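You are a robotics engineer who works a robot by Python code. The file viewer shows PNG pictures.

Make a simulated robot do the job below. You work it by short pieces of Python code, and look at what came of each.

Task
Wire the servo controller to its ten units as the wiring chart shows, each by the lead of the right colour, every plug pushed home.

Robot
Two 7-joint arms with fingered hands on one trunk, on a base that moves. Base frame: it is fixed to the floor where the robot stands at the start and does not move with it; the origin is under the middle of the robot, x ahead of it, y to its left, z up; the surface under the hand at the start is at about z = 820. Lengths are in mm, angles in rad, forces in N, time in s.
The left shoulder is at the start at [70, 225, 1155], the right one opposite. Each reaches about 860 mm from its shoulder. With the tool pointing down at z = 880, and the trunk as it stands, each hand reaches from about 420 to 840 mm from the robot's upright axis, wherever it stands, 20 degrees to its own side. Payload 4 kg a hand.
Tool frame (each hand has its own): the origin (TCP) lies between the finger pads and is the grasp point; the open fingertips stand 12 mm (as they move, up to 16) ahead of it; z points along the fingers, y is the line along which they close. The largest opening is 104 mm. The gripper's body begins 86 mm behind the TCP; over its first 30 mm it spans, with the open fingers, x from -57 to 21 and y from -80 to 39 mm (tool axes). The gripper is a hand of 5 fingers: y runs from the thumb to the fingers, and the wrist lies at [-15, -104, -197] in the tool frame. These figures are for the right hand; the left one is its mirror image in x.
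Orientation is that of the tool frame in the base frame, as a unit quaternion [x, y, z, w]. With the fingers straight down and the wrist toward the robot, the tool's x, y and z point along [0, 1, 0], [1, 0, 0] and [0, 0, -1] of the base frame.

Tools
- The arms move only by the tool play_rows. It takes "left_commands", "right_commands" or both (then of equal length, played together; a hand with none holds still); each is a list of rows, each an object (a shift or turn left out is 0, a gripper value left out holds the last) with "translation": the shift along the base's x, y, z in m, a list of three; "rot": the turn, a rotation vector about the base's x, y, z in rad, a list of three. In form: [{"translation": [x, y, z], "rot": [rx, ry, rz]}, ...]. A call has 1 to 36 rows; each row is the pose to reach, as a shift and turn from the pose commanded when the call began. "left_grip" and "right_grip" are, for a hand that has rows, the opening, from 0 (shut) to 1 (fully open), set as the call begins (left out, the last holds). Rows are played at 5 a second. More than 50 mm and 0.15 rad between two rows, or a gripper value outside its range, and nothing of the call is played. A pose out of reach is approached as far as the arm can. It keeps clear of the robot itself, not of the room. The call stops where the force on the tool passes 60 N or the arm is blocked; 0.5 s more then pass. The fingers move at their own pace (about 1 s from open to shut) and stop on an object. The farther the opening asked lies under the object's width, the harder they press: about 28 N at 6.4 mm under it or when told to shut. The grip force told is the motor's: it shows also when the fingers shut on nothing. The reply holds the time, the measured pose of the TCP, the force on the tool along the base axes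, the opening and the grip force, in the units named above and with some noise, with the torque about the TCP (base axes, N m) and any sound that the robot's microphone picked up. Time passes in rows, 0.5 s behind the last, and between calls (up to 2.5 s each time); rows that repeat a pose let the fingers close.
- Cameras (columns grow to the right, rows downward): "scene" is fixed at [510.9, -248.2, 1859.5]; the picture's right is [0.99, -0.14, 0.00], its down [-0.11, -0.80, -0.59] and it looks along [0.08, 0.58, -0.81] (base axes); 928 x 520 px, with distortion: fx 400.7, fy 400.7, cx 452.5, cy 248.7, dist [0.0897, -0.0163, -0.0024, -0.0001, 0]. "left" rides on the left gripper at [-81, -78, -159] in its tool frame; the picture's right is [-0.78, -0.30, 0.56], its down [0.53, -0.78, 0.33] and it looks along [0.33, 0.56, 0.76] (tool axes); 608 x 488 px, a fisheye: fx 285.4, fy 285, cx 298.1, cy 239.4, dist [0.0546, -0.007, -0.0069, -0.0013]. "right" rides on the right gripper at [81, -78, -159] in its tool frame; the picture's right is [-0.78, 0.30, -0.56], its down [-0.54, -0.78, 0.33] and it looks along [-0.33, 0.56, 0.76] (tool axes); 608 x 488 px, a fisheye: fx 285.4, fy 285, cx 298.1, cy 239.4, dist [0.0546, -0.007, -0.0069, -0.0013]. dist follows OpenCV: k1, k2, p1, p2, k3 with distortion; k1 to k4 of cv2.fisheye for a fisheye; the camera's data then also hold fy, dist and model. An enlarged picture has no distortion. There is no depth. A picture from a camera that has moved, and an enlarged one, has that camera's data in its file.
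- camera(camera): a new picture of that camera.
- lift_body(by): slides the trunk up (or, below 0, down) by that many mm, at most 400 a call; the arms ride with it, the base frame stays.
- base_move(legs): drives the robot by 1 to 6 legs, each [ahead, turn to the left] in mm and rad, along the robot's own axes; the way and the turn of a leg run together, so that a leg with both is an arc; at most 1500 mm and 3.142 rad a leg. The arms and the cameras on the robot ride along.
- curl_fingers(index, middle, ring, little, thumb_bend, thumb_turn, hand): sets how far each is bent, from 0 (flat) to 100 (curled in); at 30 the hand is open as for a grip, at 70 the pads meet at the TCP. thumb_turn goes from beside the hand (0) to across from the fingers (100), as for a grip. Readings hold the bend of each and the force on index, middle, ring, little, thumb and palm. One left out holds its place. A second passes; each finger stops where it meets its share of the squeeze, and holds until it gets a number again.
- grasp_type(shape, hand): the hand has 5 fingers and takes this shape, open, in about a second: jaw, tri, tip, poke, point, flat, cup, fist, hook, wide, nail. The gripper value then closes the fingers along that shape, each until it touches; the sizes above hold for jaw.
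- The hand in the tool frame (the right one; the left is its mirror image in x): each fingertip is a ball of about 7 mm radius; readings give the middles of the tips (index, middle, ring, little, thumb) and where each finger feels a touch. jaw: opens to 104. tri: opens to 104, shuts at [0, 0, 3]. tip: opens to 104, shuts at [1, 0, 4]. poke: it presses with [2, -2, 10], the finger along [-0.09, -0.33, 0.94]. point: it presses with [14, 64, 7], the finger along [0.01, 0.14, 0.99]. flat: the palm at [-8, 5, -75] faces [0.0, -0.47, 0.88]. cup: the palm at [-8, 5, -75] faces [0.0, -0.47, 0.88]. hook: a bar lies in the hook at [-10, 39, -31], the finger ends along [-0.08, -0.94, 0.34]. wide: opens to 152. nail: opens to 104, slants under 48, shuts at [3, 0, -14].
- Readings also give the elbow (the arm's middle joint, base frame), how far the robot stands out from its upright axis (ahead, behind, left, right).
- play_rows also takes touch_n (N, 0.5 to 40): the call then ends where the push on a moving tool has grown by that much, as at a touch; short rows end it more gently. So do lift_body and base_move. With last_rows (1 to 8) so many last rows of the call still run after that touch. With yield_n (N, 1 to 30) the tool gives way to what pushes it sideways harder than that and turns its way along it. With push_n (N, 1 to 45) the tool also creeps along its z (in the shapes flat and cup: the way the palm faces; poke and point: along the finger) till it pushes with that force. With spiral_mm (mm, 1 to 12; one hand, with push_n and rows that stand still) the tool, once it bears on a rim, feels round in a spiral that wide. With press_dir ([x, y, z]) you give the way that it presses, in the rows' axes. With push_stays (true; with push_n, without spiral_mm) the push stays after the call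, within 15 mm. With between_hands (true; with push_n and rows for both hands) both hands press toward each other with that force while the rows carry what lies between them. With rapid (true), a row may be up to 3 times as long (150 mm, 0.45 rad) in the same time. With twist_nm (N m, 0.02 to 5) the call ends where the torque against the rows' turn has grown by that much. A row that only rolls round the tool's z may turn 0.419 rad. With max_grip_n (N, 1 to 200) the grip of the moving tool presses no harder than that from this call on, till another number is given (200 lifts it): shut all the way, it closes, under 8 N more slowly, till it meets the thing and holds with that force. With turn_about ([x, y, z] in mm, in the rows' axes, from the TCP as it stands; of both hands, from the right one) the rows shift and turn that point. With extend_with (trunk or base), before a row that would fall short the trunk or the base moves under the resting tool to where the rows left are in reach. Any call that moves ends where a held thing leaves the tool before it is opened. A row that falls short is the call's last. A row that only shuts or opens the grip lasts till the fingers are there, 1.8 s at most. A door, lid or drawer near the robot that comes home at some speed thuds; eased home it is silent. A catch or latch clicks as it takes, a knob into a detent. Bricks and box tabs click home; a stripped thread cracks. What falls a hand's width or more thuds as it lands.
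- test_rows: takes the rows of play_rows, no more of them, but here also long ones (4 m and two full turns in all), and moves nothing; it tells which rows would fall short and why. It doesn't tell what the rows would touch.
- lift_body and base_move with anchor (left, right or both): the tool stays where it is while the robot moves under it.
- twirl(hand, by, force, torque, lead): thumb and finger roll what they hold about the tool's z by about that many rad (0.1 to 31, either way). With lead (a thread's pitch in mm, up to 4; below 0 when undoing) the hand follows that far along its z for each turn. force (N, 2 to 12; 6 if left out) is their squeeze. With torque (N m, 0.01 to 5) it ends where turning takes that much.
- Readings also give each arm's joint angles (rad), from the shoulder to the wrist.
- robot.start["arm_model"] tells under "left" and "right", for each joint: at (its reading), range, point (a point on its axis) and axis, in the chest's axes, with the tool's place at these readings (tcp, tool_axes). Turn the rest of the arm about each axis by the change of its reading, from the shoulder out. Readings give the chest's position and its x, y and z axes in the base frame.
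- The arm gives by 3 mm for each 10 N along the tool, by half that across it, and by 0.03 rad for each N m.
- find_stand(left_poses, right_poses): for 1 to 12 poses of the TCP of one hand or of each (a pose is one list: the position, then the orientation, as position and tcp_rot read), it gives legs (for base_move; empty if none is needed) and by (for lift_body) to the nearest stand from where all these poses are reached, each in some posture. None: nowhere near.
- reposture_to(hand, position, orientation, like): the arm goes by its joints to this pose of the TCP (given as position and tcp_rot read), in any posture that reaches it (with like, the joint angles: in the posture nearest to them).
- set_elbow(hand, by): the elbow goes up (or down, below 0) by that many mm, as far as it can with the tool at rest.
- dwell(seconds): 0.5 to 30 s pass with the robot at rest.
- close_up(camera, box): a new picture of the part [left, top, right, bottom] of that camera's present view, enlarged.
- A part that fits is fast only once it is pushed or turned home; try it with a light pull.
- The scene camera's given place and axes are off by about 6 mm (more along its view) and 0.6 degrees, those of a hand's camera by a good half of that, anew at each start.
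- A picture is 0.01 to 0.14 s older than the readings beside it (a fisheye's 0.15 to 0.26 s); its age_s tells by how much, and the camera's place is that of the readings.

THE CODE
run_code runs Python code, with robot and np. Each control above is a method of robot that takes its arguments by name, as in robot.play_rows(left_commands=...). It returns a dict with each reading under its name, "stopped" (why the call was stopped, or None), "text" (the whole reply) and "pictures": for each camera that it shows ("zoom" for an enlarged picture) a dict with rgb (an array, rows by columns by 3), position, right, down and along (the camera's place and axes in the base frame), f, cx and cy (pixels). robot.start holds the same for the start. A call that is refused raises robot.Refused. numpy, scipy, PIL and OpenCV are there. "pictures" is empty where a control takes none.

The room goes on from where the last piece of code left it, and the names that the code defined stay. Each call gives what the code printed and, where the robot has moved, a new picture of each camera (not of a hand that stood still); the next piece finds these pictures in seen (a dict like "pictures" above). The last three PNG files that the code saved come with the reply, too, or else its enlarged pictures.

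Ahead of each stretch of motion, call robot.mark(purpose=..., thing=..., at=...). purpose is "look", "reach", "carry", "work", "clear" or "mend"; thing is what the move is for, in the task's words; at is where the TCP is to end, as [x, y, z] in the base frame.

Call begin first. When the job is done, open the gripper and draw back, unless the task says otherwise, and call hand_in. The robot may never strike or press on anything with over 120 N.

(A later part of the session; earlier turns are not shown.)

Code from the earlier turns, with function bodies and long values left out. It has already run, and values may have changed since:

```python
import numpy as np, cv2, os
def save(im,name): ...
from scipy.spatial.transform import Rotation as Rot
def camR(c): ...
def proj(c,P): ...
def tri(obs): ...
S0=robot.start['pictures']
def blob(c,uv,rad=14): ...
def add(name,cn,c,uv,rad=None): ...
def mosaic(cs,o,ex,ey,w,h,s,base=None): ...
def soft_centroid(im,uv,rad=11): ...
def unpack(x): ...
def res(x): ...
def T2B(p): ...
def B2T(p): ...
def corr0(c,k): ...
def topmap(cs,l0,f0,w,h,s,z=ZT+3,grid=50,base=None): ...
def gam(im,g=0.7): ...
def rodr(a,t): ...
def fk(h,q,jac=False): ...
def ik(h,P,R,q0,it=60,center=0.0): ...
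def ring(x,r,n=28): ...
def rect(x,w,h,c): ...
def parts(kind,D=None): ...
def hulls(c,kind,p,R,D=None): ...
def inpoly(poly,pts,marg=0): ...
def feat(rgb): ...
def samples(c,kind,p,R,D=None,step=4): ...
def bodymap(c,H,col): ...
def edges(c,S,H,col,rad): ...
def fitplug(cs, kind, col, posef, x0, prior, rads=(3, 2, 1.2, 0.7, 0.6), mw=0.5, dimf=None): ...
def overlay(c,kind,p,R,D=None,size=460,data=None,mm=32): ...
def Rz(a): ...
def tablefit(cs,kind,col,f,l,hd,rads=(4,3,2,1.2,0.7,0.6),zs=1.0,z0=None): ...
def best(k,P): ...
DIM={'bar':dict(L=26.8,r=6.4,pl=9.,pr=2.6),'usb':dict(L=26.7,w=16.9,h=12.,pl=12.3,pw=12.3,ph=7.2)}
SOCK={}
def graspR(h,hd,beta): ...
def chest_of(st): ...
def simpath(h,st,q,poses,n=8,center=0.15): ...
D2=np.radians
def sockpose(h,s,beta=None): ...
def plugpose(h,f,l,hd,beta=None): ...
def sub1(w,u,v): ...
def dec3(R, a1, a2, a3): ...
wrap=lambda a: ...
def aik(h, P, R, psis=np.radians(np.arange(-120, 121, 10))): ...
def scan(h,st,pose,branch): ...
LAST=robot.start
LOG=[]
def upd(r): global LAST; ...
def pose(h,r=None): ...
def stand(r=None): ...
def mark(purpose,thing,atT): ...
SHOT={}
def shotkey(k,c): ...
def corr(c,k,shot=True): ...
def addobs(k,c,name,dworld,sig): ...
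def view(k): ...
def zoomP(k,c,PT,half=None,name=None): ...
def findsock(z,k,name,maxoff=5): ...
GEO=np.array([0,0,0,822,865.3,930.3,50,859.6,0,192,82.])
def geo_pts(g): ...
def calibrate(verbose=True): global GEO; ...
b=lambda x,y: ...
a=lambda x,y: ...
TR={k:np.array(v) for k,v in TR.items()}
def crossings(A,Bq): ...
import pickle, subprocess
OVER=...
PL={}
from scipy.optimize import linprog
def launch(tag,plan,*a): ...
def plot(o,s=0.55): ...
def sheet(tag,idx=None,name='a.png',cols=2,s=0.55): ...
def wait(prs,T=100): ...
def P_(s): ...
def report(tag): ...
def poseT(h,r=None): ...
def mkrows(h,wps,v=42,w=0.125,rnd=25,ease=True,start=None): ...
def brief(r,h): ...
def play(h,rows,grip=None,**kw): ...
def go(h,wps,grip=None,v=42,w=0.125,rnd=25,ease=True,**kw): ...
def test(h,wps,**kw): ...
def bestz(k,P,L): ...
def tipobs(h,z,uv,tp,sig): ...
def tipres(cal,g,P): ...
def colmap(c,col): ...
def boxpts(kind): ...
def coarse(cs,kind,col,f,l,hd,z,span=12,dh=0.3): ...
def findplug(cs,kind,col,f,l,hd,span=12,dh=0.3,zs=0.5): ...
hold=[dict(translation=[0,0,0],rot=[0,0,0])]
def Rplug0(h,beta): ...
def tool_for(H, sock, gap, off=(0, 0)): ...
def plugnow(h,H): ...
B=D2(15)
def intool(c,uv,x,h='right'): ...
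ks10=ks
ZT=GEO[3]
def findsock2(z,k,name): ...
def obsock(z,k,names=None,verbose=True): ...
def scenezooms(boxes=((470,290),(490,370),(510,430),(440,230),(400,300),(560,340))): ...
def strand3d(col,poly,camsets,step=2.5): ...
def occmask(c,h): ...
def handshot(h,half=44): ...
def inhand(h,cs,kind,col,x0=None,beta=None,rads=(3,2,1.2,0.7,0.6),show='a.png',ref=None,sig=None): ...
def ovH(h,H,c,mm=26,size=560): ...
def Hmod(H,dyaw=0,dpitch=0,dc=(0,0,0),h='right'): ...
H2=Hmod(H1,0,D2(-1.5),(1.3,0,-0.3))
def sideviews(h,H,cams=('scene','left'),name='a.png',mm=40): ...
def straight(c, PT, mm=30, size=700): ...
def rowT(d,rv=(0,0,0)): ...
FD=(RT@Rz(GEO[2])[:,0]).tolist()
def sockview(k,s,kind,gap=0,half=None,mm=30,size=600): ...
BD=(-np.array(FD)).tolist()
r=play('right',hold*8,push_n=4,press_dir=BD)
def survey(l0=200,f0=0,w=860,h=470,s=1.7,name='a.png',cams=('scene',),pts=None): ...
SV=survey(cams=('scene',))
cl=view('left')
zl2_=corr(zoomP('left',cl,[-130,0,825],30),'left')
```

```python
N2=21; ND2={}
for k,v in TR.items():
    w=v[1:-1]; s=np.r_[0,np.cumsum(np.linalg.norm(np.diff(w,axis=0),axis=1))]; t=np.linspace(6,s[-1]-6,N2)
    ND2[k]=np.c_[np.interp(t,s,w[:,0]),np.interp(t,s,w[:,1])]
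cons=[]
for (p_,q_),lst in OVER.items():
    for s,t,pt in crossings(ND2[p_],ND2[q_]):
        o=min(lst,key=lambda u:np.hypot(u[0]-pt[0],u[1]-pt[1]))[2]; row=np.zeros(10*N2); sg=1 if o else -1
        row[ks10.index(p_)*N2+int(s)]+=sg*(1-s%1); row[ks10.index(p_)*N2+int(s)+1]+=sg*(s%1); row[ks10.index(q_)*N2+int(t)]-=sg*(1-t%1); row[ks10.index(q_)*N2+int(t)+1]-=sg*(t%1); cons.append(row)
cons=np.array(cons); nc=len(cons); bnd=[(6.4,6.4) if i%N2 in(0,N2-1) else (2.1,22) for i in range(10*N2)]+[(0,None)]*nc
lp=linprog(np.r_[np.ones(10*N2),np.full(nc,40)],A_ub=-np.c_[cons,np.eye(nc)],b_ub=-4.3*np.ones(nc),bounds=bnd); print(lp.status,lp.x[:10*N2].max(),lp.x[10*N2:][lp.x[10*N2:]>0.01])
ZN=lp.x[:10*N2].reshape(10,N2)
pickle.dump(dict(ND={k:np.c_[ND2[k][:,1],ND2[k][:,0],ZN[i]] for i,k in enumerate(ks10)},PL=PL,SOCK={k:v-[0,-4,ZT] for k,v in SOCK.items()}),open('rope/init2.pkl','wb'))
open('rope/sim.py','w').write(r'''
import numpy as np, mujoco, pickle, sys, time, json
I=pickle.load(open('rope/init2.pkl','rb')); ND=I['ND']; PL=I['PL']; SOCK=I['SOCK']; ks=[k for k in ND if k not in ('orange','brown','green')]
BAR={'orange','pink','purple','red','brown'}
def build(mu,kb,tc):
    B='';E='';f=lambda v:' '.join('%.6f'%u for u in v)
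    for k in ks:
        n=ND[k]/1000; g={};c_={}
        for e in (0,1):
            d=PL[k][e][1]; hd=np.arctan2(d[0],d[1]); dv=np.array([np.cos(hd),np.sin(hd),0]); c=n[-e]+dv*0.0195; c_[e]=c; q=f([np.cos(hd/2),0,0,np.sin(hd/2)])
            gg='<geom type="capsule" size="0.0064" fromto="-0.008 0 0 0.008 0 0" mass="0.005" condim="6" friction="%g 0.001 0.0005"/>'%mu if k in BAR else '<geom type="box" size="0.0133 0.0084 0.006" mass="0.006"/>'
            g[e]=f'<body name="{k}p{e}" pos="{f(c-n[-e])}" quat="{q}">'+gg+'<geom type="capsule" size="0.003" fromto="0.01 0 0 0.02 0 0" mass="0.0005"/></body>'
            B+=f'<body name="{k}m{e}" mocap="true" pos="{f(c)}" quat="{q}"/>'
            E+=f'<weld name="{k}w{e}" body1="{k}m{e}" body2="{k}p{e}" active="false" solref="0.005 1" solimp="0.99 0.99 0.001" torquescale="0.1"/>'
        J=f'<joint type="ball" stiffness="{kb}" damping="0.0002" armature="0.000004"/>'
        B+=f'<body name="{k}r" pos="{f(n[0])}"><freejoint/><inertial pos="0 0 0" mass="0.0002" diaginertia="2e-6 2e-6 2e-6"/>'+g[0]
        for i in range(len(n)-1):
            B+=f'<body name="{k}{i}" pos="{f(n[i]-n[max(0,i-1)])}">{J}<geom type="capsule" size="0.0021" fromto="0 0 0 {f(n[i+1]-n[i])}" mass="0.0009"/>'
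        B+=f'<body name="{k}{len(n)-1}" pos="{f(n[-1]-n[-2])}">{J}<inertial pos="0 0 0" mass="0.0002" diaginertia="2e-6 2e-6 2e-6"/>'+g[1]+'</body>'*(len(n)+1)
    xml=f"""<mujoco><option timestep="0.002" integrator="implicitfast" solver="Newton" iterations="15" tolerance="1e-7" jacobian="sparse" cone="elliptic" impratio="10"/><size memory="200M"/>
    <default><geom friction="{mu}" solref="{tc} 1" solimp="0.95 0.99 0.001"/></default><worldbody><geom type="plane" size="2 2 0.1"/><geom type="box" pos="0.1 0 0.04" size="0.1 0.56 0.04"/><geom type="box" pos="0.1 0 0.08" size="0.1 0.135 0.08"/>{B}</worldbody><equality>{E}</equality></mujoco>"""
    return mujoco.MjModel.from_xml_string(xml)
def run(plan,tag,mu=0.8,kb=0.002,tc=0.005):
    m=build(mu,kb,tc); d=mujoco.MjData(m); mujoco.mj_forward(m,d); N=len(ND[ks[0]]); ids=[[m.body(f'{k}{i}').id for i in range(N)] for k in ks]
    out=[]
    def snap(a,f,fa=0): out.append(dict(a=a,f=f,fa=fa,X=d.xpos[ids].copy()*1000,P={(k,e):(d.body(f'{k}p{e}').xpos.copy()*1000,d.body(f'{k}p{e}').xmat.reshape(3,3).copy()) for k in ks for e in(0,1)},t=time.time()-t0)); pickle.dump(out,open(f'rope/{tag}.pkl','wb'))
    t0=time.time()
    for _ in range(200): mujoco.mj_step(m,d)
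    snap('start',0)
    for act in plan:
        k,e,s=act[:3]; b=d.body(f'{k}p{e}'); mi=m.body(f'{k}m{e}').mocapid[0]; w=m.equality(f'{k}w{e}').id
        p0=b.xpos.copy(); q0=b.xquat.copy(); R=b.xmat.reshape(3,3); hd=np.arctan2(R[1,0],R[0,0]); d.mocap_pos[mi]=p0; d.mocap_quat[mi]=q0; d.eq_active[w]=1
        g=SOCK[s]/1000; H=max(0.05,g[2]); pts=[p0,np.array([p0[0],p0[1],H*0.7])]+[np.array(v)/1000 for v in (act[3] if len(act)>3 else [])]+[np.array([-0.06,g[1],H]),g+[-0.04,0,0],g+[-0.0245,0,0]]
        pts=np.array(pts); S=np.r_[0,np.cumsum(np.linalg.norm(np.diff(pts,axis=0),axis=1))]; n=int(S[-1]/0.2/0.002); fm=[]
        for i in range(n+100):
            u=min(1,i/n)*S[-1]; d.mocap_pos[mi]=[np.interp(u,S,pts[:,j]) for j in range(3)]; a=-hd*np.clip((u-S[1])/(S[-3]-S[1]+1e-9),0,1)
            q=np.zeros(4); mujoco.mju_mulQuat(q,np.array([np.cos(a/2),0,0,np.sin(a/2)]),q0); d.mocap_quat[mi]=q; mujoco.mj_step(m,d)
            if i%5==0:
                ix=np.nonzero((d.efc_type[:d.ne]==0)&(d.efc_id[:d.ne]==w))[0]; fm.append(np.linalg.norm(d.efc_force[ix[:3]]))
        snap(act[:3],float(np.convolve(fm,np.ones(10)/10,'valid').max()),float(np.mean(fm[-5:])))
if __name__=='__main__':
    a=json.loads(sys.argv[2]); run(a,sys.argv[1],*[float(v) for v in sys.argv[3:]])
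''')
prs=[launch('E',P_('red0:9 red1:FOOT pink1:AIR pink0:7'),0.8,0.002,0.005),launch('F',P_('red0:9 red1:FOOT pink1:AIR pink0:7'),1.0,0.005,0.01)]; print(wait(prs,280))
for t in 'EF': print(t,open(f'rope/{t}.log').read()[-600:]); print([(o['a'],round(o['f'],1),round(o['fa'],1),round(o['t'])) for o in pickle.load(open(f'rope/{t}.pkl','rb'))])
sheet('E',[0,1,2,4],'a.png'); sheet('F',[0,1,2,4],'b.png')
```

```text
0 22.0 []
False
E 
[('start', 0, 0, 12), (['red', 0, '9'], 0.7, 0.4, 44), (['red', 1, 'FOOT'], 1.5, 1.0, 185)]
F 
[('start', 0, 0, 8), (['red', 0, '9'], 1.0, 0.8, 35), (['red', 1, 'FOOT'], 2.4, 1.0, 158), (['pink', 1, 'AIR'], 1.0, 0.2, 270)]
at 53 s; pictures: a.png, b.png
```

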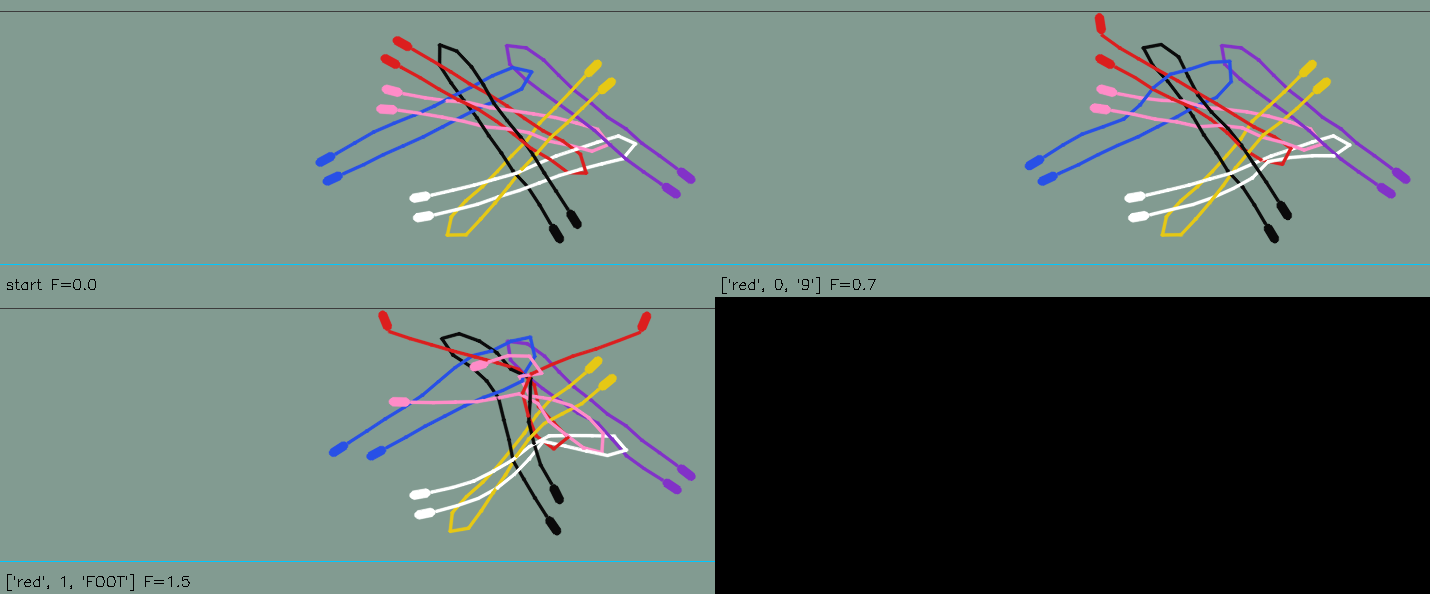

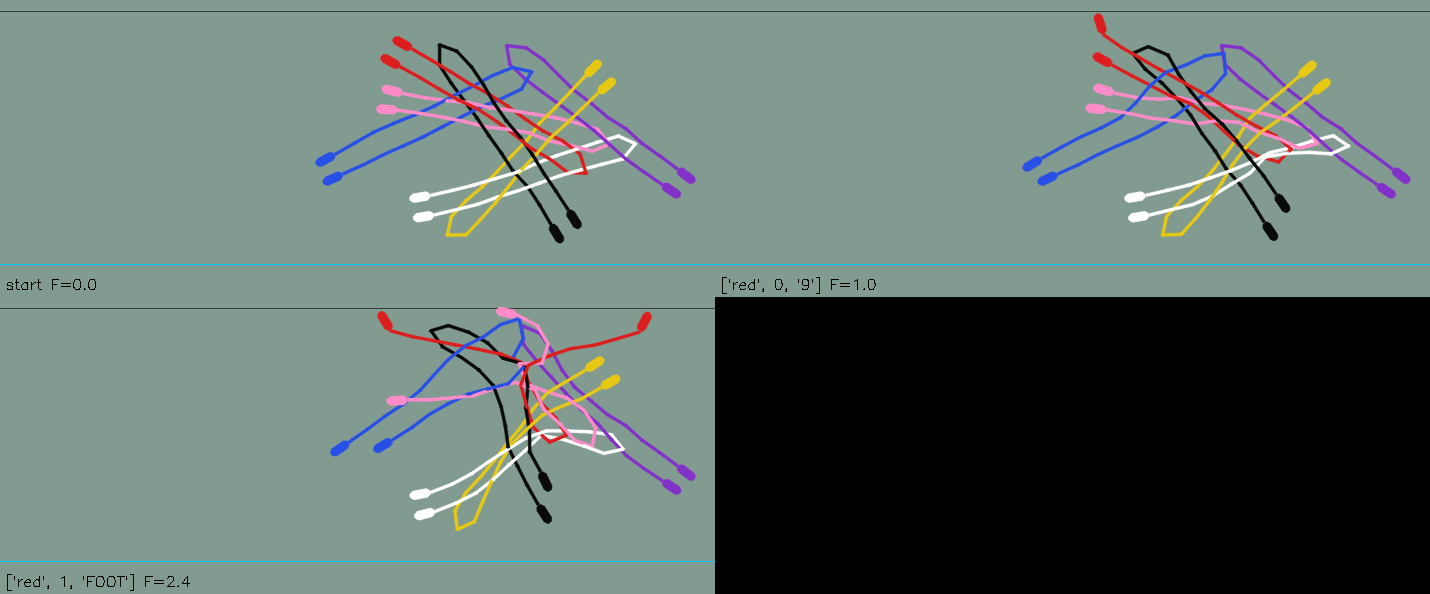

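```python
def pinch(h): return np.array([4.0*(1 if h=='right' else -1),0.0,-14.0])
def grasp_pose(h,x,back=2.0,beta=None,dy=0.0,dyaw=0.0):
    Rg=graspR(h,x[3]+dyaw,B if beta is None else beta); dv=np.array([np.cos(x[3]),np.sin(x[3]),0])
    return np.r_[x[:2],ZT+9]-dv*back-Rg@(pinch(h)+[0,dy,0]),Rg
def nearest(Zs,PT):
    P=T2B(PT); return max(Zs,key=lambda c:min(*proj(c,P),*(np.array(c['rgb'].shape[1::-1])-proj(c,P))))
x,pr=findplug([nearest(SV['scene'],[-82,-14,825]),zl2_],'bar','red',-82,-16,1.13,span=8); PG=x.copy()
tgt,Rg=grasp_pose('right',PG); p,R=poseT('right')
mark('clear',"red lead's plug in socket 9",p+[-8,0,28])
rows=[rowT([0.5,0,0])]*2+mkrows('right',[(p+[-4,0,28],R)],v=10)
r=play('right',rows,grip=21/104)
mark('reach',"red lead's other plug",tgt)
r=go('right',[(tgt+[0,0,58],Rg),(tgt+[0,0,12],Rg)],v=25,rnd=20)
def refine(h,kind,col,x0,span=5,name='a.png'):
    cr=view(h); c=corr(zoomP(h,cr,np.r_[x0[:2],ZT+6],52),h); c['occ']=occmask(c,h)
    x,pr=findplug([c],kind,col,*np.array(x0)[[0,1,3]],span=span); p,R=poseT(h); print('in tool',(R.T@(x[:3]-p)).round(1))
    save(overlay(c,kind,*pr,size=600,mm=36),name); return x
PG=refine('right','bar','red',PG)
```

```text
red score 0.79 [-84.8 -14.2 826.8] hd 67.6 pitch 2.9 roll -0.0
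t56.8 right at [-19.4 -55.9 879.5] F(tab) [ 0.6 -0.4  0.3] open 21.9 grip 0.0 q [ 1.43  0.25 -1.58  0.72 -2.12  1.89 -0.6 ] | stopped: None | right joints allow a turn about the tool's z of: [0.349, -2.443]
t60.3 right at [-86.7 -16.2 826.3] F(tab) [ 0.8  0.3 -0.3] open 21.9 grip 0.0 q [ 1.38  0.78 -1.77  1.73 -2.49  1.2  -1.12] | stopped: None | right joints allow a turn about the tool's z of: [4.887, -2.094]
red score 1.00 [-83.4 -14.7 824.7] hd 65.9 pitch 3.5 roll -0.0
in tool [2.2 2.5 2.2]
at 60 s; pictures: scene, right, a.png
```

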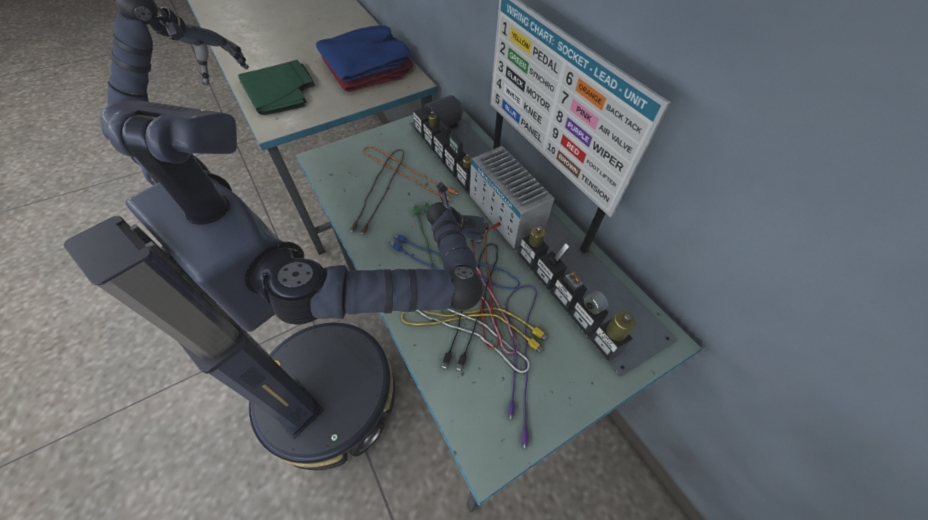

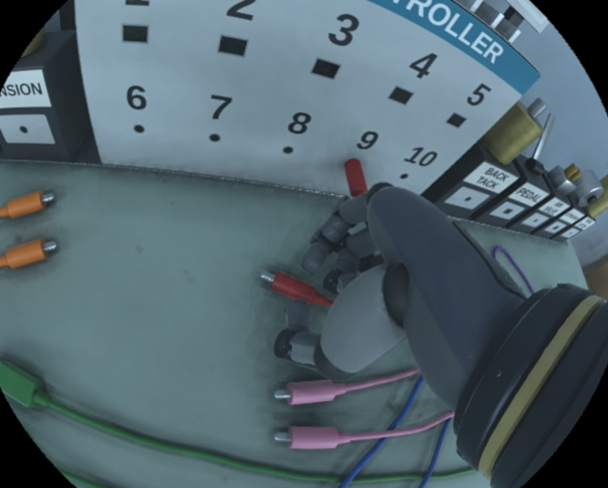

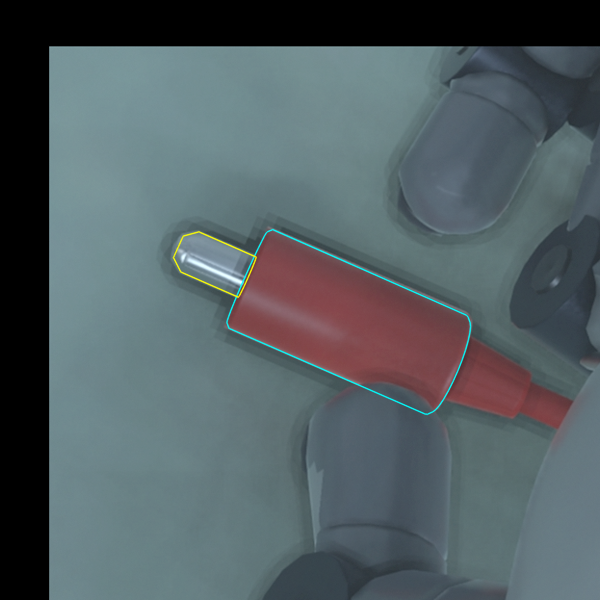

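```python
def grab(h,PG,kind,col,back=2.0,dy=0.0,dyaw=0.0,force=25,beta=None,zmax=-3.0):
    beta=B if beta is None else beta
    tgt,Rg=grasp_pose(h,PG,back,beta,dy,dyaw)
    r=go(h,[(tgt+[0,0,6.5],Rg),(tgt+[0,0,-4],Rg)],v=2.5,rnd=2,ease=False,touch_n=3)
    p,R=poseT(h)
    if p[2]>tgt[2]-zmax: print('stopped too high by',p[2]-tgt[2]); c=handshot(h,60); save(c['rgb'],'a.png'); return None
    r=play(h,hold*4,grip=0.0,max_grip_n=force,push_n=2.5); print(r[h+'_fingertips'][0],r[h+'_fingertips'][4],r[h+'_finger forces'])
    return heldfit(h,PG,kind,col,beta)
def heldfit(h,PG,kind,col,beta):
    c=handshot(h); c['occ']=occmask(c,h); p,R=poseT(h)
    x,pr=findplug([c],kind,col,*PG[[0,1,3]],span=5); cc=R.T@(x[:3]-p)
    Rl=Rplug0(h,beta).T@R.T@Rz(x[3]); e=Rot.from_matrix(Rl).as_euler('ZYX')
    return inhand(h,[c],kind,col,np.r_[cc,e],beta=beta,sig=[3,1,0.5,0.2,0.02,0.03],rads=(1.5,1,.7,.6))
H0=grab('right',PG,'bar','red')
```

```text
t62.3 right at [-84.6 -16.8 813.5] F(tab) [0.4 0.  1.1] open 21.8 grip 0.0 q [ 1.36  0.76 -1.77  1.7  -2.51  1.2  -1.09] | stopped: stopped in row 7 (right hand): the force on the tool changed by as much as was asked; the commanded pose now lies on the row's line, as far along as the tool got | right_touch: [-, -, -, -, [-1.6, -21.2, -6.4]] ; right joints allow a turn about the tool's z of: [4.887, -2.094] ; stopped in row 7 (right hand): the force on the tool changed by as much as was asked; the commanded pose now lies on the row's line, as far along as the tool got
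t64.2 right at [-83.3 -16.2 811.7] F(tab) [1.3 0.  2.8] open 9.1 grip 25.2 q [ 1.36  0.76 -1.77  1.7  -2.51  1.2  -1.09] | stopped: None | left_mean force: [0.15, -0.12, 0.17] ; right_mean force: [0.09, 0.29, 1.47] ; right_touch: [[2.4, 7.3, -14.5], -, -, -, [2.7, -6.7, -15.8]] ; right joints allow a turn about the tool's z of: [4.887, -2.094]
[4.1, 9.9, -14.7] [3.3, -12.8, -17.7] [15.8, 0.0, 0.0, 0.0, 13.5, 0.1]
red score 0.96 [-83.4 -13.9 824.7] hd 68.7 pitch 3.4 roll -0.0
in hand: centre [  5.12  -0.74 -11.6 ] pinch in plug [-2.6  0.9  4. ] yaw pitch roll [ 3.8  1.1 -0.1] sd [0.22 0.21 0.38] [0.6 1.1 0.1]
at 64 s; pictures: scene, right, a.png
```

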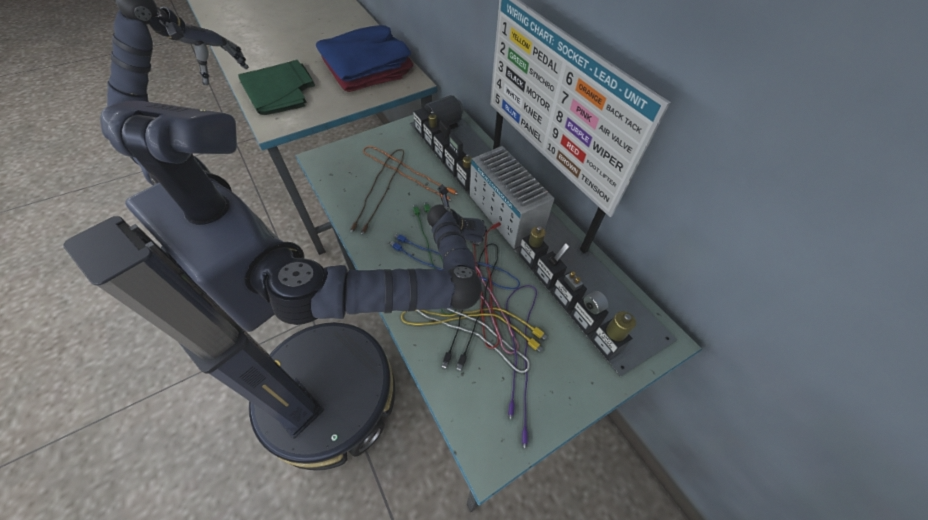

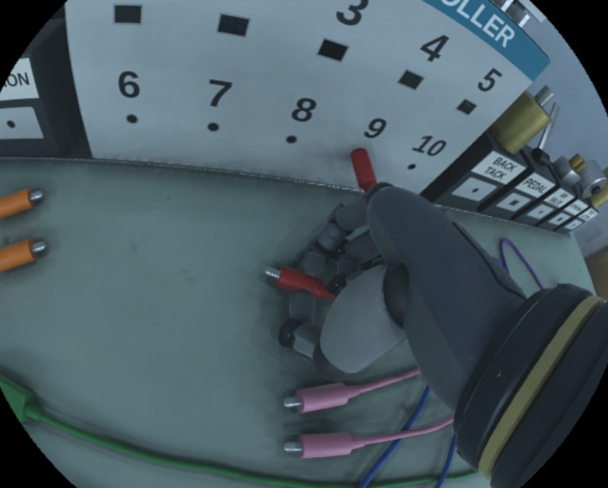

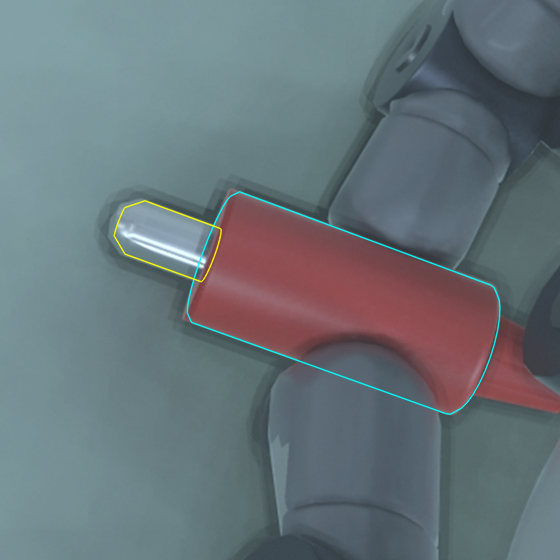

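```python
p,R=poseT('right'); Pt,Rt=tool_for(H0,'FOOT',35); print(Pt)
mark('carry',"red lead's plug to FOOT LIFTER",Pt)
R1_=graspR('right',D2(-15),B)
r=go('right',[(p+[-3,-8,50],R),(np.array([-100,-130,868]),graspR('right',D2(10),B)),(np.array([-92,-235,856]),R1_)],v=22,w=0.11,rnd=35); print(r['right_finger forces'])
r=go('right',[(np.array([-80,-370,850]),R1_)],v=5,ease=False,touch_n=7); print(r['right_finger forces'])
```

```text
[ -60.528 -524.286  843.817]
t68.2 right at [ -91.5 -236.2  855.3] F(tab) [-0.1  0.   0. ] open 6.9 grip 11.2 q [ 1.33  0.89 -1.57  1.51 -2.16  1.9  -0.33] | stopped: None | right_touch: [[4.9, 5.0, -13.7], -, -, -, [2.6, -7.1, -14.2]] ; right joints allow a turn about the tool's z of: [3.665, -2.443]
[9.9, 0.0, 0.1, 0.0, 10.0, 0.0]
t74.2 right at [ -80.9 -369.3  850.8] F(tab) [ 0.5  1.2 -0.5] open 7.2 grip 11.2 q [ 1.31  1.13 -1.58  1.45 -2.23  1.7  -0.55] | stopped: None | right_touch: [[3.8, 4.9, -13.7], -, -, -, [2.5, -8.0, -16.6]] ; right joints allow a turn about the tool's z of: [3.84, -1.92]
[9.7, 0.0, 0.0, 0.0, 10.4, 0.0]
at 74 s; pictures: scene, right
```

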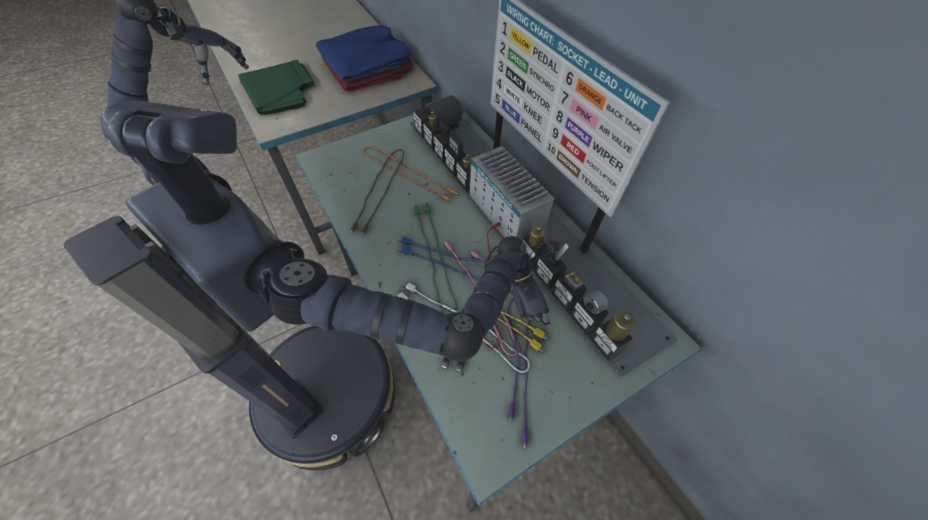

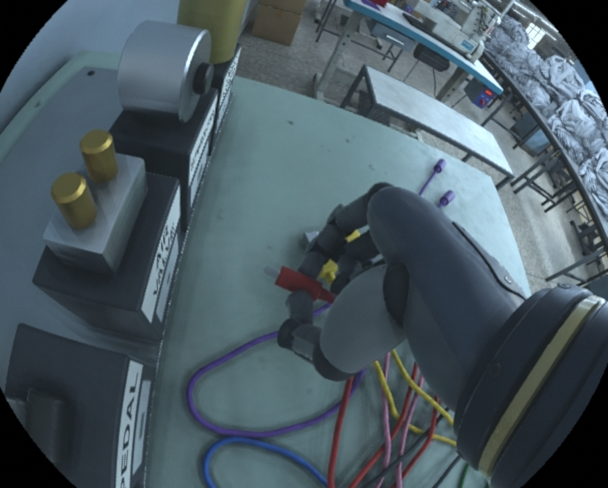

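```python
r=go('right',[(np.array([-68,-545,846]),graspR('right',D2(-8),B))],v=5,ease=False,touch_n=5); print(r['right_finger forces'])
c=handshot('right'); H=inhand('right',[c],'bar','red',H0['x'],sig=[2,1,1.5,0.1,0.3,1],rads=(4,3,2,1.2,.7,.6),show='b.png')
SV=survey(200,0,860,470)
```

```text
t82.9 right at [ -67.8 -545.7  844.6] F(tab) [-1.6  1.5  0.6] open 6.9 grip 11.5 q [ 1.26  1.3  -1.57  1.13 -2.24  1.29 -1.01] | stopped: None | right_touch: [[3.7, 5.4, -14.0], -, -, -, [1.7, -7.6, -15.3]] ; right joints allow a turn about the tool's z of: [0.873, -1.396]
[8.8, 0.0, 0.0, 0.0, 10.1, 0.0]
in hand: centre [ 5.97  0.28 -9.65] pinch in plug [-4.5  1.3  3.5] yaw pitch roll [-4.   4.9 -0.1] sd [0.26 0.28 0.49] [0.7 1.2 0.1]
at 83 s; pictures: scene, right, b.png, a.png
```

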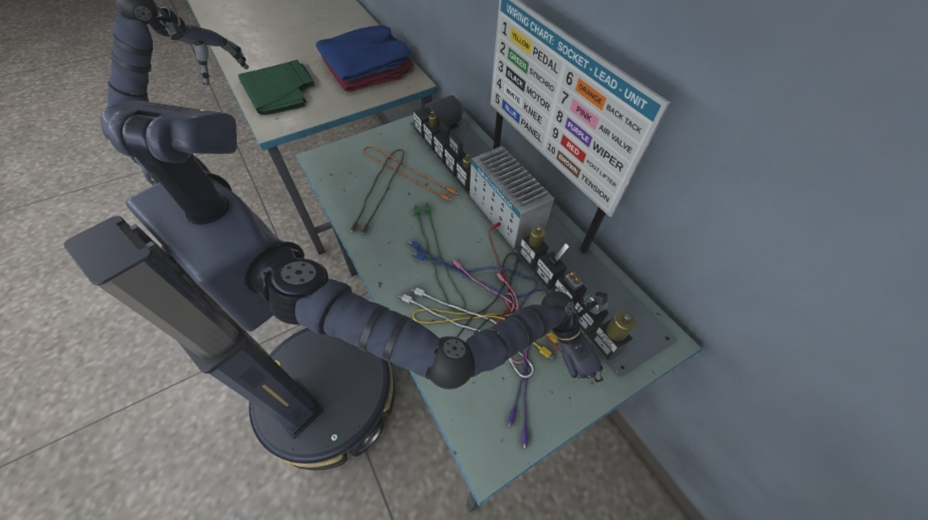

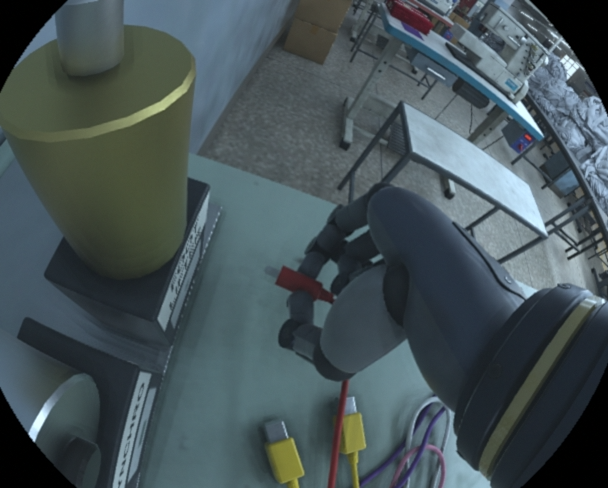

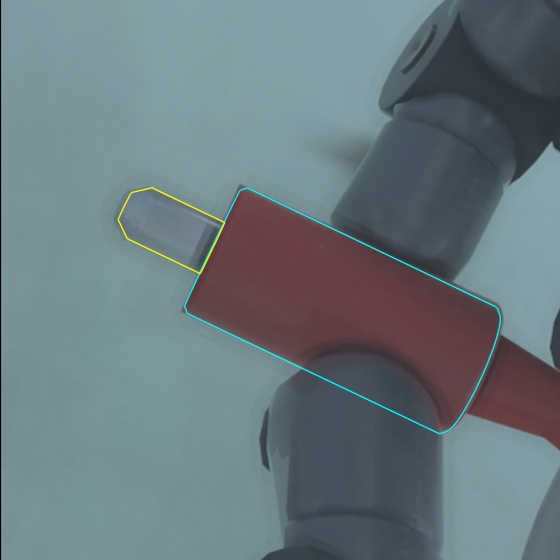

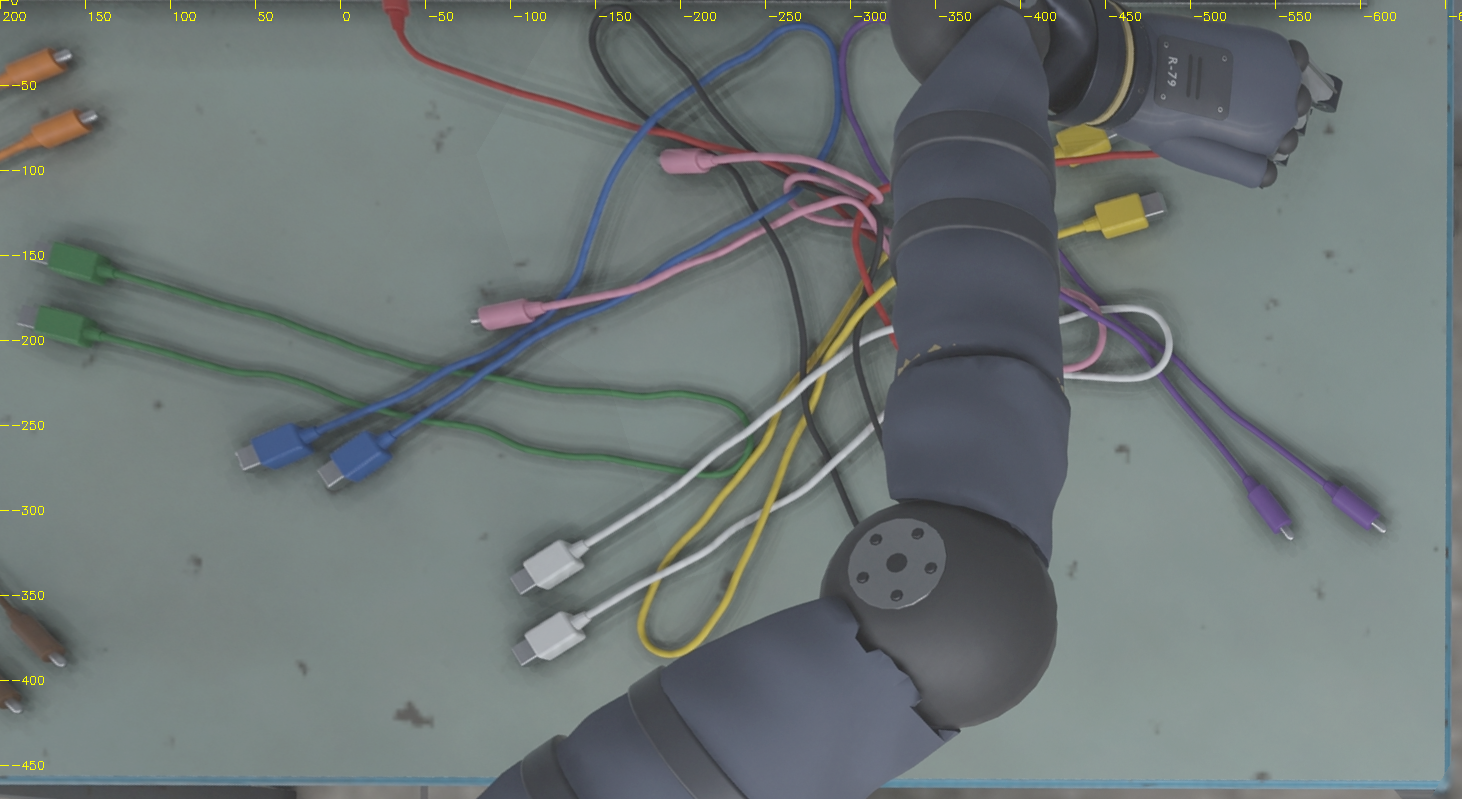

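```python
for q in prs: q.kill()
def parts(kind,D=None):
    D=D or DIM[kind]
    if kind=='bar':
        body=np.vstack([ring(0,D['r']-.3),ring(-.3,D['r']),ring(-D['L']+.5,D['r']),ring(-D['L'],D['r']-.5)])
        met=np.vstack([ring(0,D['pr']),ring(D['pl']-1.8,D['pr']),ring(D['pl'],D['pr']-1.3)])
    else:
        c=1.3
        body=np.vstack([rect(0,D['w']-2*c,D['h']-2*c,.01),rect(-c,D['w'],D['h'],c),rect(-D['L']+c,D['w'],D['h'],c),rect(-D['L'],D['w']-2*c,D['h']-2*c,.01)])
        met=np.vstack([rect(0,D['pw'],D['ph'],.4),rect(D['pl']-1.2,D['pw'],D['ph'],.4),rect(D['pl'],D['pw']-2,D['ph']-2,.2)])
    rel=np.vstack([ring(-D['L'],4,12),ring(-D['L']-8,2.8,12)])
    return [body,met,rel]
def recheck(h,H0,H=None,extra=(),show='a.png',rads=(4,3,2,1.2,.7,.6),sig=(2,0.35,1.5,0.1,0.3,0.12)):
    c=handshot(h)
    return inhand(h,[c]+list(extra),H0['kind'],H0['col'],(H or H0)['x'],beta=H0['beta'],ref=H0['x'],sig=sig,rads=rads,show=show)
H=inhand('right',[c],'bar','red',H['x'],ref=H0['x'],sig=(2,0.35,1.5,0.1,0.3,0.12),show=None)
Pt,Rt=tool_for(H,'FOOT',10)
r=go('right',[(Pt+[-6,0,0],Rt),(Pt,Rt)],v=10,w=0.06,rnd=6,grip=0.0,max_grip_n=25)
H=recheck('right',H0,H); tip,Rp=plugnow('right',H); print(tip-SOCK['FOOT'],Rp[:,0])
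```

```text
in hand: centre [  6.39  -0.2  -10.42] pinch in plug [-4.6  0.8  2.6] yaw pitch roll [-4.6  5.7 -0.1] sd [0.22 0.24 0.42] [0.6 1.1 0.1]
t84.7 right at [ -36.3 -525.   844.1] F(tab) [0.2 0.5 0.1] open 6.8 grip 11.4 q [ 1.31  1.32 -1.66  1.2  -2.29  1.08 -1.02] | stopped: None | right_touch: [[2.9, 4.8, -13.8], -, -, -, [1.7, -6.8, -14.6]] ; right joints allow a turn about the tool's z of: [1.047, -1.222]
in hand: centre [ 6.26 -0.85 -7.56] pinch in plug [-6.3  1.   4.7] yaw pitch roll [-0.5  6.4 -0.1] sd [0.21 0.23 0.42] [0.6 1.1 0.1]
[-9.57   1.507 -3.126] [ 0.998  0.067 -0.006]
at 85 s; pictures: scene, right, a.png
```

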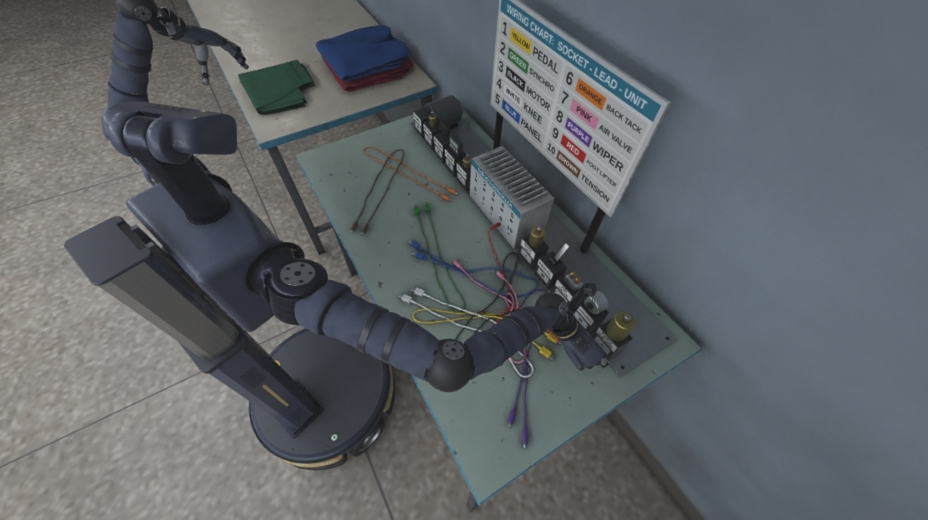

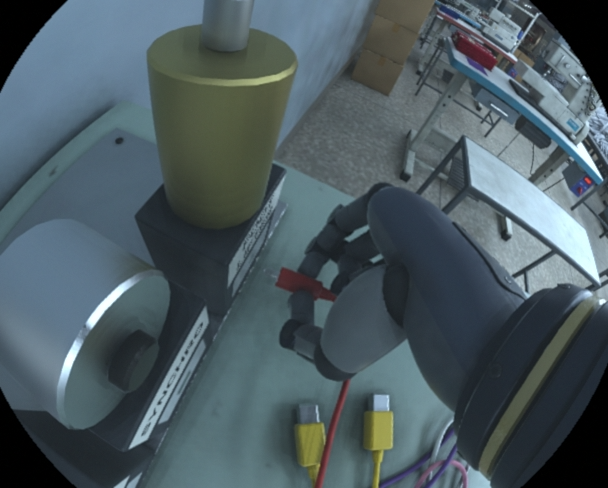

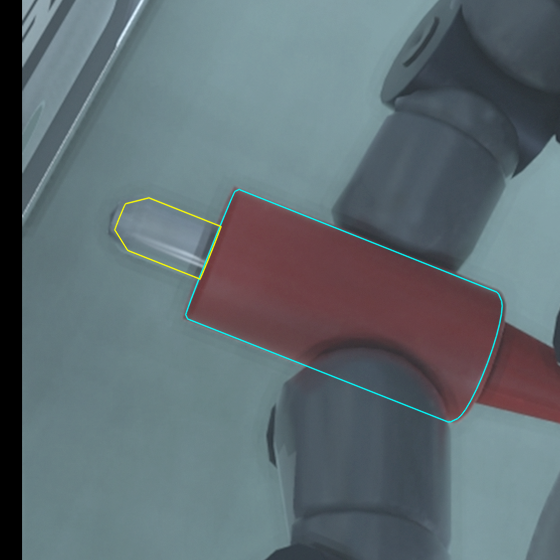

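```python
def tiperr(h,H,s):
    tip,Rp=plugnow(h,H); e=Rz(GEO[2]).T@(tip-SOCK[s]); a=Rz(GEO[2]).T@Rp
    print('tip depth %.1f left %.1f up %.1f | yaw %.1f pitch %.1f roll %.1f'%(*e,np.degrees(a[1,0]),np.degrees(a[2,0]),np.degrees(a[2,1]))); return e
def feed(h,H,s,off=(0,0),touch=4):
    Pt,Rt=tool_for(H,s,1.5,off); Pe,_=tool_for(H,s,-DIM[H['kind']]['pl']-2,off)
    r=go(h,[(Pt,Rt),(Pe,Rt)],v=1.5,w=0.02,rnd=0.5,ease=False,touch_n=touch); return tiperr(h,H,s)
Pt,Rt=tool_for(H,'FOOT',4)
mark('work',"red lead's plug into FOOT LIFTER",Pt+[13,0,0])
r=go('right',[(Pt,Rt)],v=3,w=0.03); e=tiperr('right',H,'FOOT')
H=recheck('right',H0,H); e=tiperr('right',H,'FOOT')
```

```text
t86.7 right at [ -31.5 -523.4  846.1] F(tab) [-0.6  0.8  0.4] open 6.6 grip 11.6 q [ 1.31  1.28 -1.65  1.15 -2.28  1.13 -0.99] | stopped: None | right_touch: [[3.5, 4.8, -14.3], -, -, -, [1.7, -7.1, -14.8]] ; right joints allow a turn about the tool's z of: [0.873, -1.222]
tip depth -4.6 left 1.2 up -1.0 | yaw 0.1 pitch -0.2 roll 0.2
in hand: centre [ 7.76 -0.36 -8.77] pinch in plug [-7.3  1.5  2.9] yaw pitch roll [-0.2  7.6 -0.1] sd [0.22 0.24 0.44] [0.6 1.1 0.1]
tip depth -3.7 left 0.9 up 0.1 | yaw 0.4 pitch -1.4 roll 0.2
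at 87 s; pictures: scene, right, a.png
```

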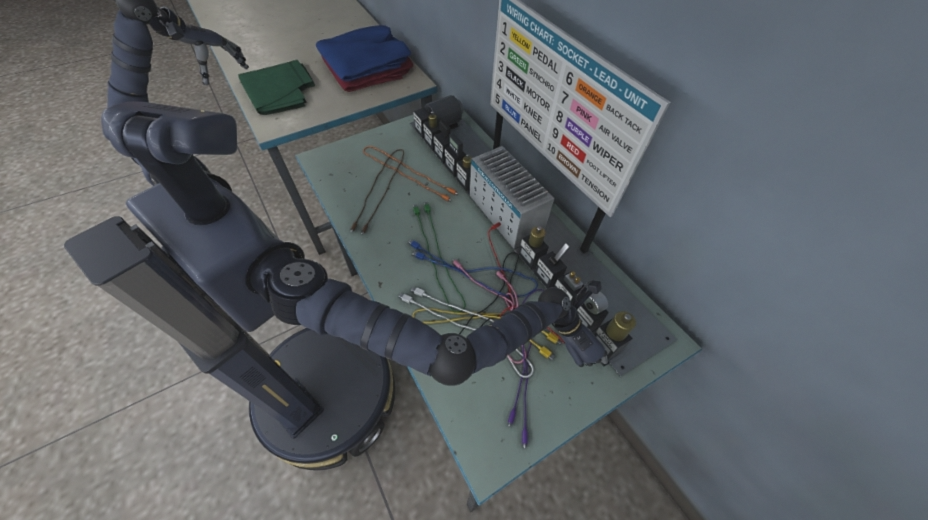

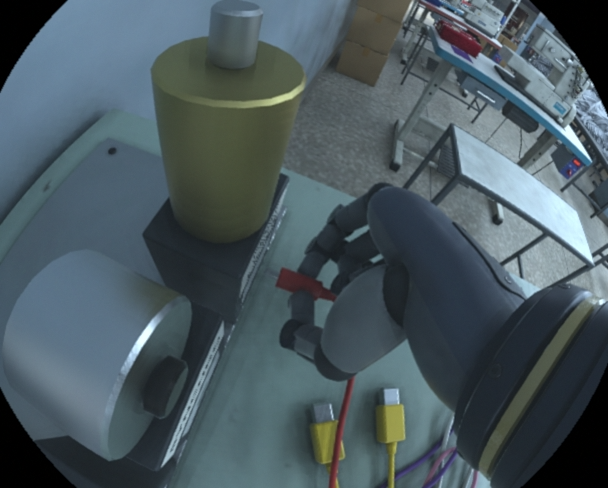

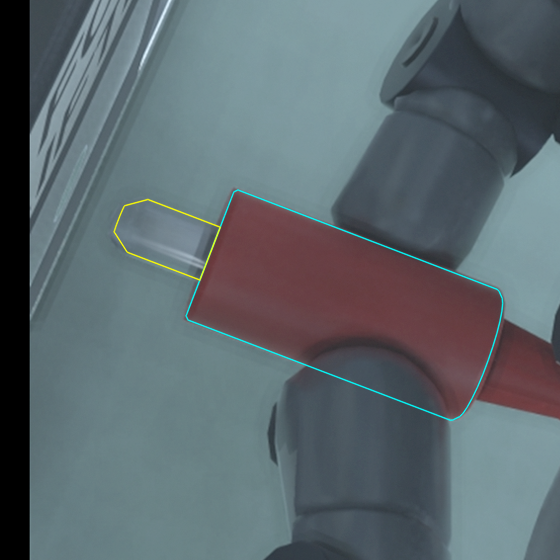

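```python
def camtool(c,h,r=None):
    p,R=pose(h,r); return R.T@(c['position']-p),camR(c)@R
print(camtool(S0['right'],'right',robot.start)); print(camtool(H['cs'][0]['raw'],'right')); print(camtool(seen['right'],'right'))
r1=robot.camera(camera='right'); print(r1.keys(), r1['text'])
print(LAST['right_tcp_rot'])
```

```text
(array([  82.15 ,  -77.6  , -158.868]), array([[-0.774,  0.298, -0.559],
       [-0.537, -0.776,  0.331],
       [-0.335,  0.556,  0.761]]))
(array([  82.776,  -78.075, -158.04 ]), array([[-0.775,  0.298, -0.557],
       [-0.537, -0.776,  0.332],
       [-0.333,  0.556,  0.761]]))
(array([  82.776,  -78.075, -158.04 ]), array([[-0.775,  0.298, -0.557],
       [-0.537, -0.776,  0.332],
       [-0.333,  0.556,  0.761]]))
dict_keys(['stopped', 'text', 'taken', 'pictures']) taken
[0.964, 0.192, 0.18, -0.038]
at 87 s; pictures: none, as the robot has not moved
```

```python
PAIRS={'right':[],'left':[]}
for key,(k,pos,Rc) in SHOT.items():
    if k=='scene': continue
    cands=[robot.start]+LOG; sx=1 if k=='right' else -1
    d=[np.linalg.norm(pose(k,r)[0]+pose(k,r)[1]@[81*sx,-78,-159]-pos) for r in cands]
    r=cands[int(np.argmin(d))]
    if min(d)<3: p,R=pose(k,r); PAIRS[k].append((R.T@(pos-p),Rc@R))
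PAIRS['right'].append(camtool(seen['right'],'right'))
print({k:[np.round(a,1).tolist() for a,b in v] for k,v in PAIRS.items()})
Mx=np.diag([-1,1,1.]); allp=[a for a,b in PAIRS['right']]+[Mx@a for a,b in PAIRS['left']]; allR=[b for a,b in PAIRS['right']]+[Mx@b@Mx for a,b in PAIRS['left']]
mp=np.mean(allp,0); mR=Rot.from_matrix(allR).mean().as_matrix(); print(mp,np.std(allp,0),mR)
mp=np.clip(mp,[80.5,-78.5,-159.5],[81.5,-77.5,-158.5])
MOUNT={'right':(mp,mR),'left':(Mx@mp,Mx@mR@Mx)}
def fuse(h,c):
    if LAST.get('fused_'+h): return
    p,R=pose(h); Rc=Rot.from_matrix(camR(c).T@MOUNT[h][1]).as_matrix(); pc=c['position']-Rc@MOUNT[h][0]
    if np.linalg.norm(pc-p)>4: print('fuse: readings differ',pc-p); return
    LAST[h+'_position']=(p+pc)/2; LAST[h+'_tcp_rot']=Rot.from_matrix([R,Rc]).mean([1,2]).as_quat(); LAST['fused_'+h]=True
def fixcam(h,c):
    if h=='scene': return c
    fuse(h,c); p,R=pose(h); c=dict(c); c['position']=p+R@MOUNT[h][0]; c['right'],c['down'],c['along']=MOUNT[h][1]@R.T; return c
def view(k): return fixcam(k,robot.camera(camera=k)['pictures'][k])
def zoom(cam,box,name=None):
    p=fixcam(cam,robot.close_up(camera=cam,box=box)['pictures']['zoom'])
    if name: save(p['rgb'],name)
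    return p
H=recheck('right',H0,H); e=tiperr('right',H,'FOOT')
e=feed('right',H,'FOOT')
c=handshot('right'); save(ovH('right',H,c),'a.png')
```

```text
{'right': [[82.1, -77.6, -158.9], [81.5, -78.9, -158.2], [79.1, -76.6, -159.6], [79.8, -76.4, -158.6], [82.4, -78.2, -159.2], [82.8, -78.1, -158.0]], 'left': [[-80.2, -78.0, -159.3], [-80.9, -77.5, -159.5], [-80.0, -78.7, -159.7]]}
[  80.987  -77.769 -159.003] [1.21  0.812 0.572] [[-0.776  0.296 -0.557]
 [-0.535 -0.776  0.333]
 [-0.333  0.556  0.761]]
in hand: centre [ 6.08 -0.24 -9.97] pinch in plug [-5.3  1.6  2.4] yaw pitch roll [-0.6  7.2 -0.1] sd [0.22 0.23 0.4 ] [0.6 1.1 0.1]
tip depth -4.7 left 0.8 up 0.7 | yaw -0.0 pitch -1.0 roll 0.3
t88.6 right at [ -24.3 -524.4  845. ] F(tab) [-3.   0.4 -0.7] open 7.1 grip 18.8 q [ 1.3   1.27 -1.65  1.14 -2.3   1.11 -0.96] | stopped: stopped in row 7 (right hand): the force on the tool changed by as much as was asked; the commanded pose now lies on the row's line, as far along as the tool got | right_touch: [[4.0, 4.7, -13.5], -, -, -, [3.5, -7.4, -14.3]] ; right joints allow a turn about the tool's z of: [0.873, -1.396] ; stopped in row 7 (right hand): the force on the tool changed by as much as was asked; the commanded pose now lies on the row's line, as far along as the tool got
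tip depth 1.3 left -0.4 up 0.3 | yaw -0.2 pitch 0.3 roll 0.0
at 90 s; pictures: scene, right, a.png
```

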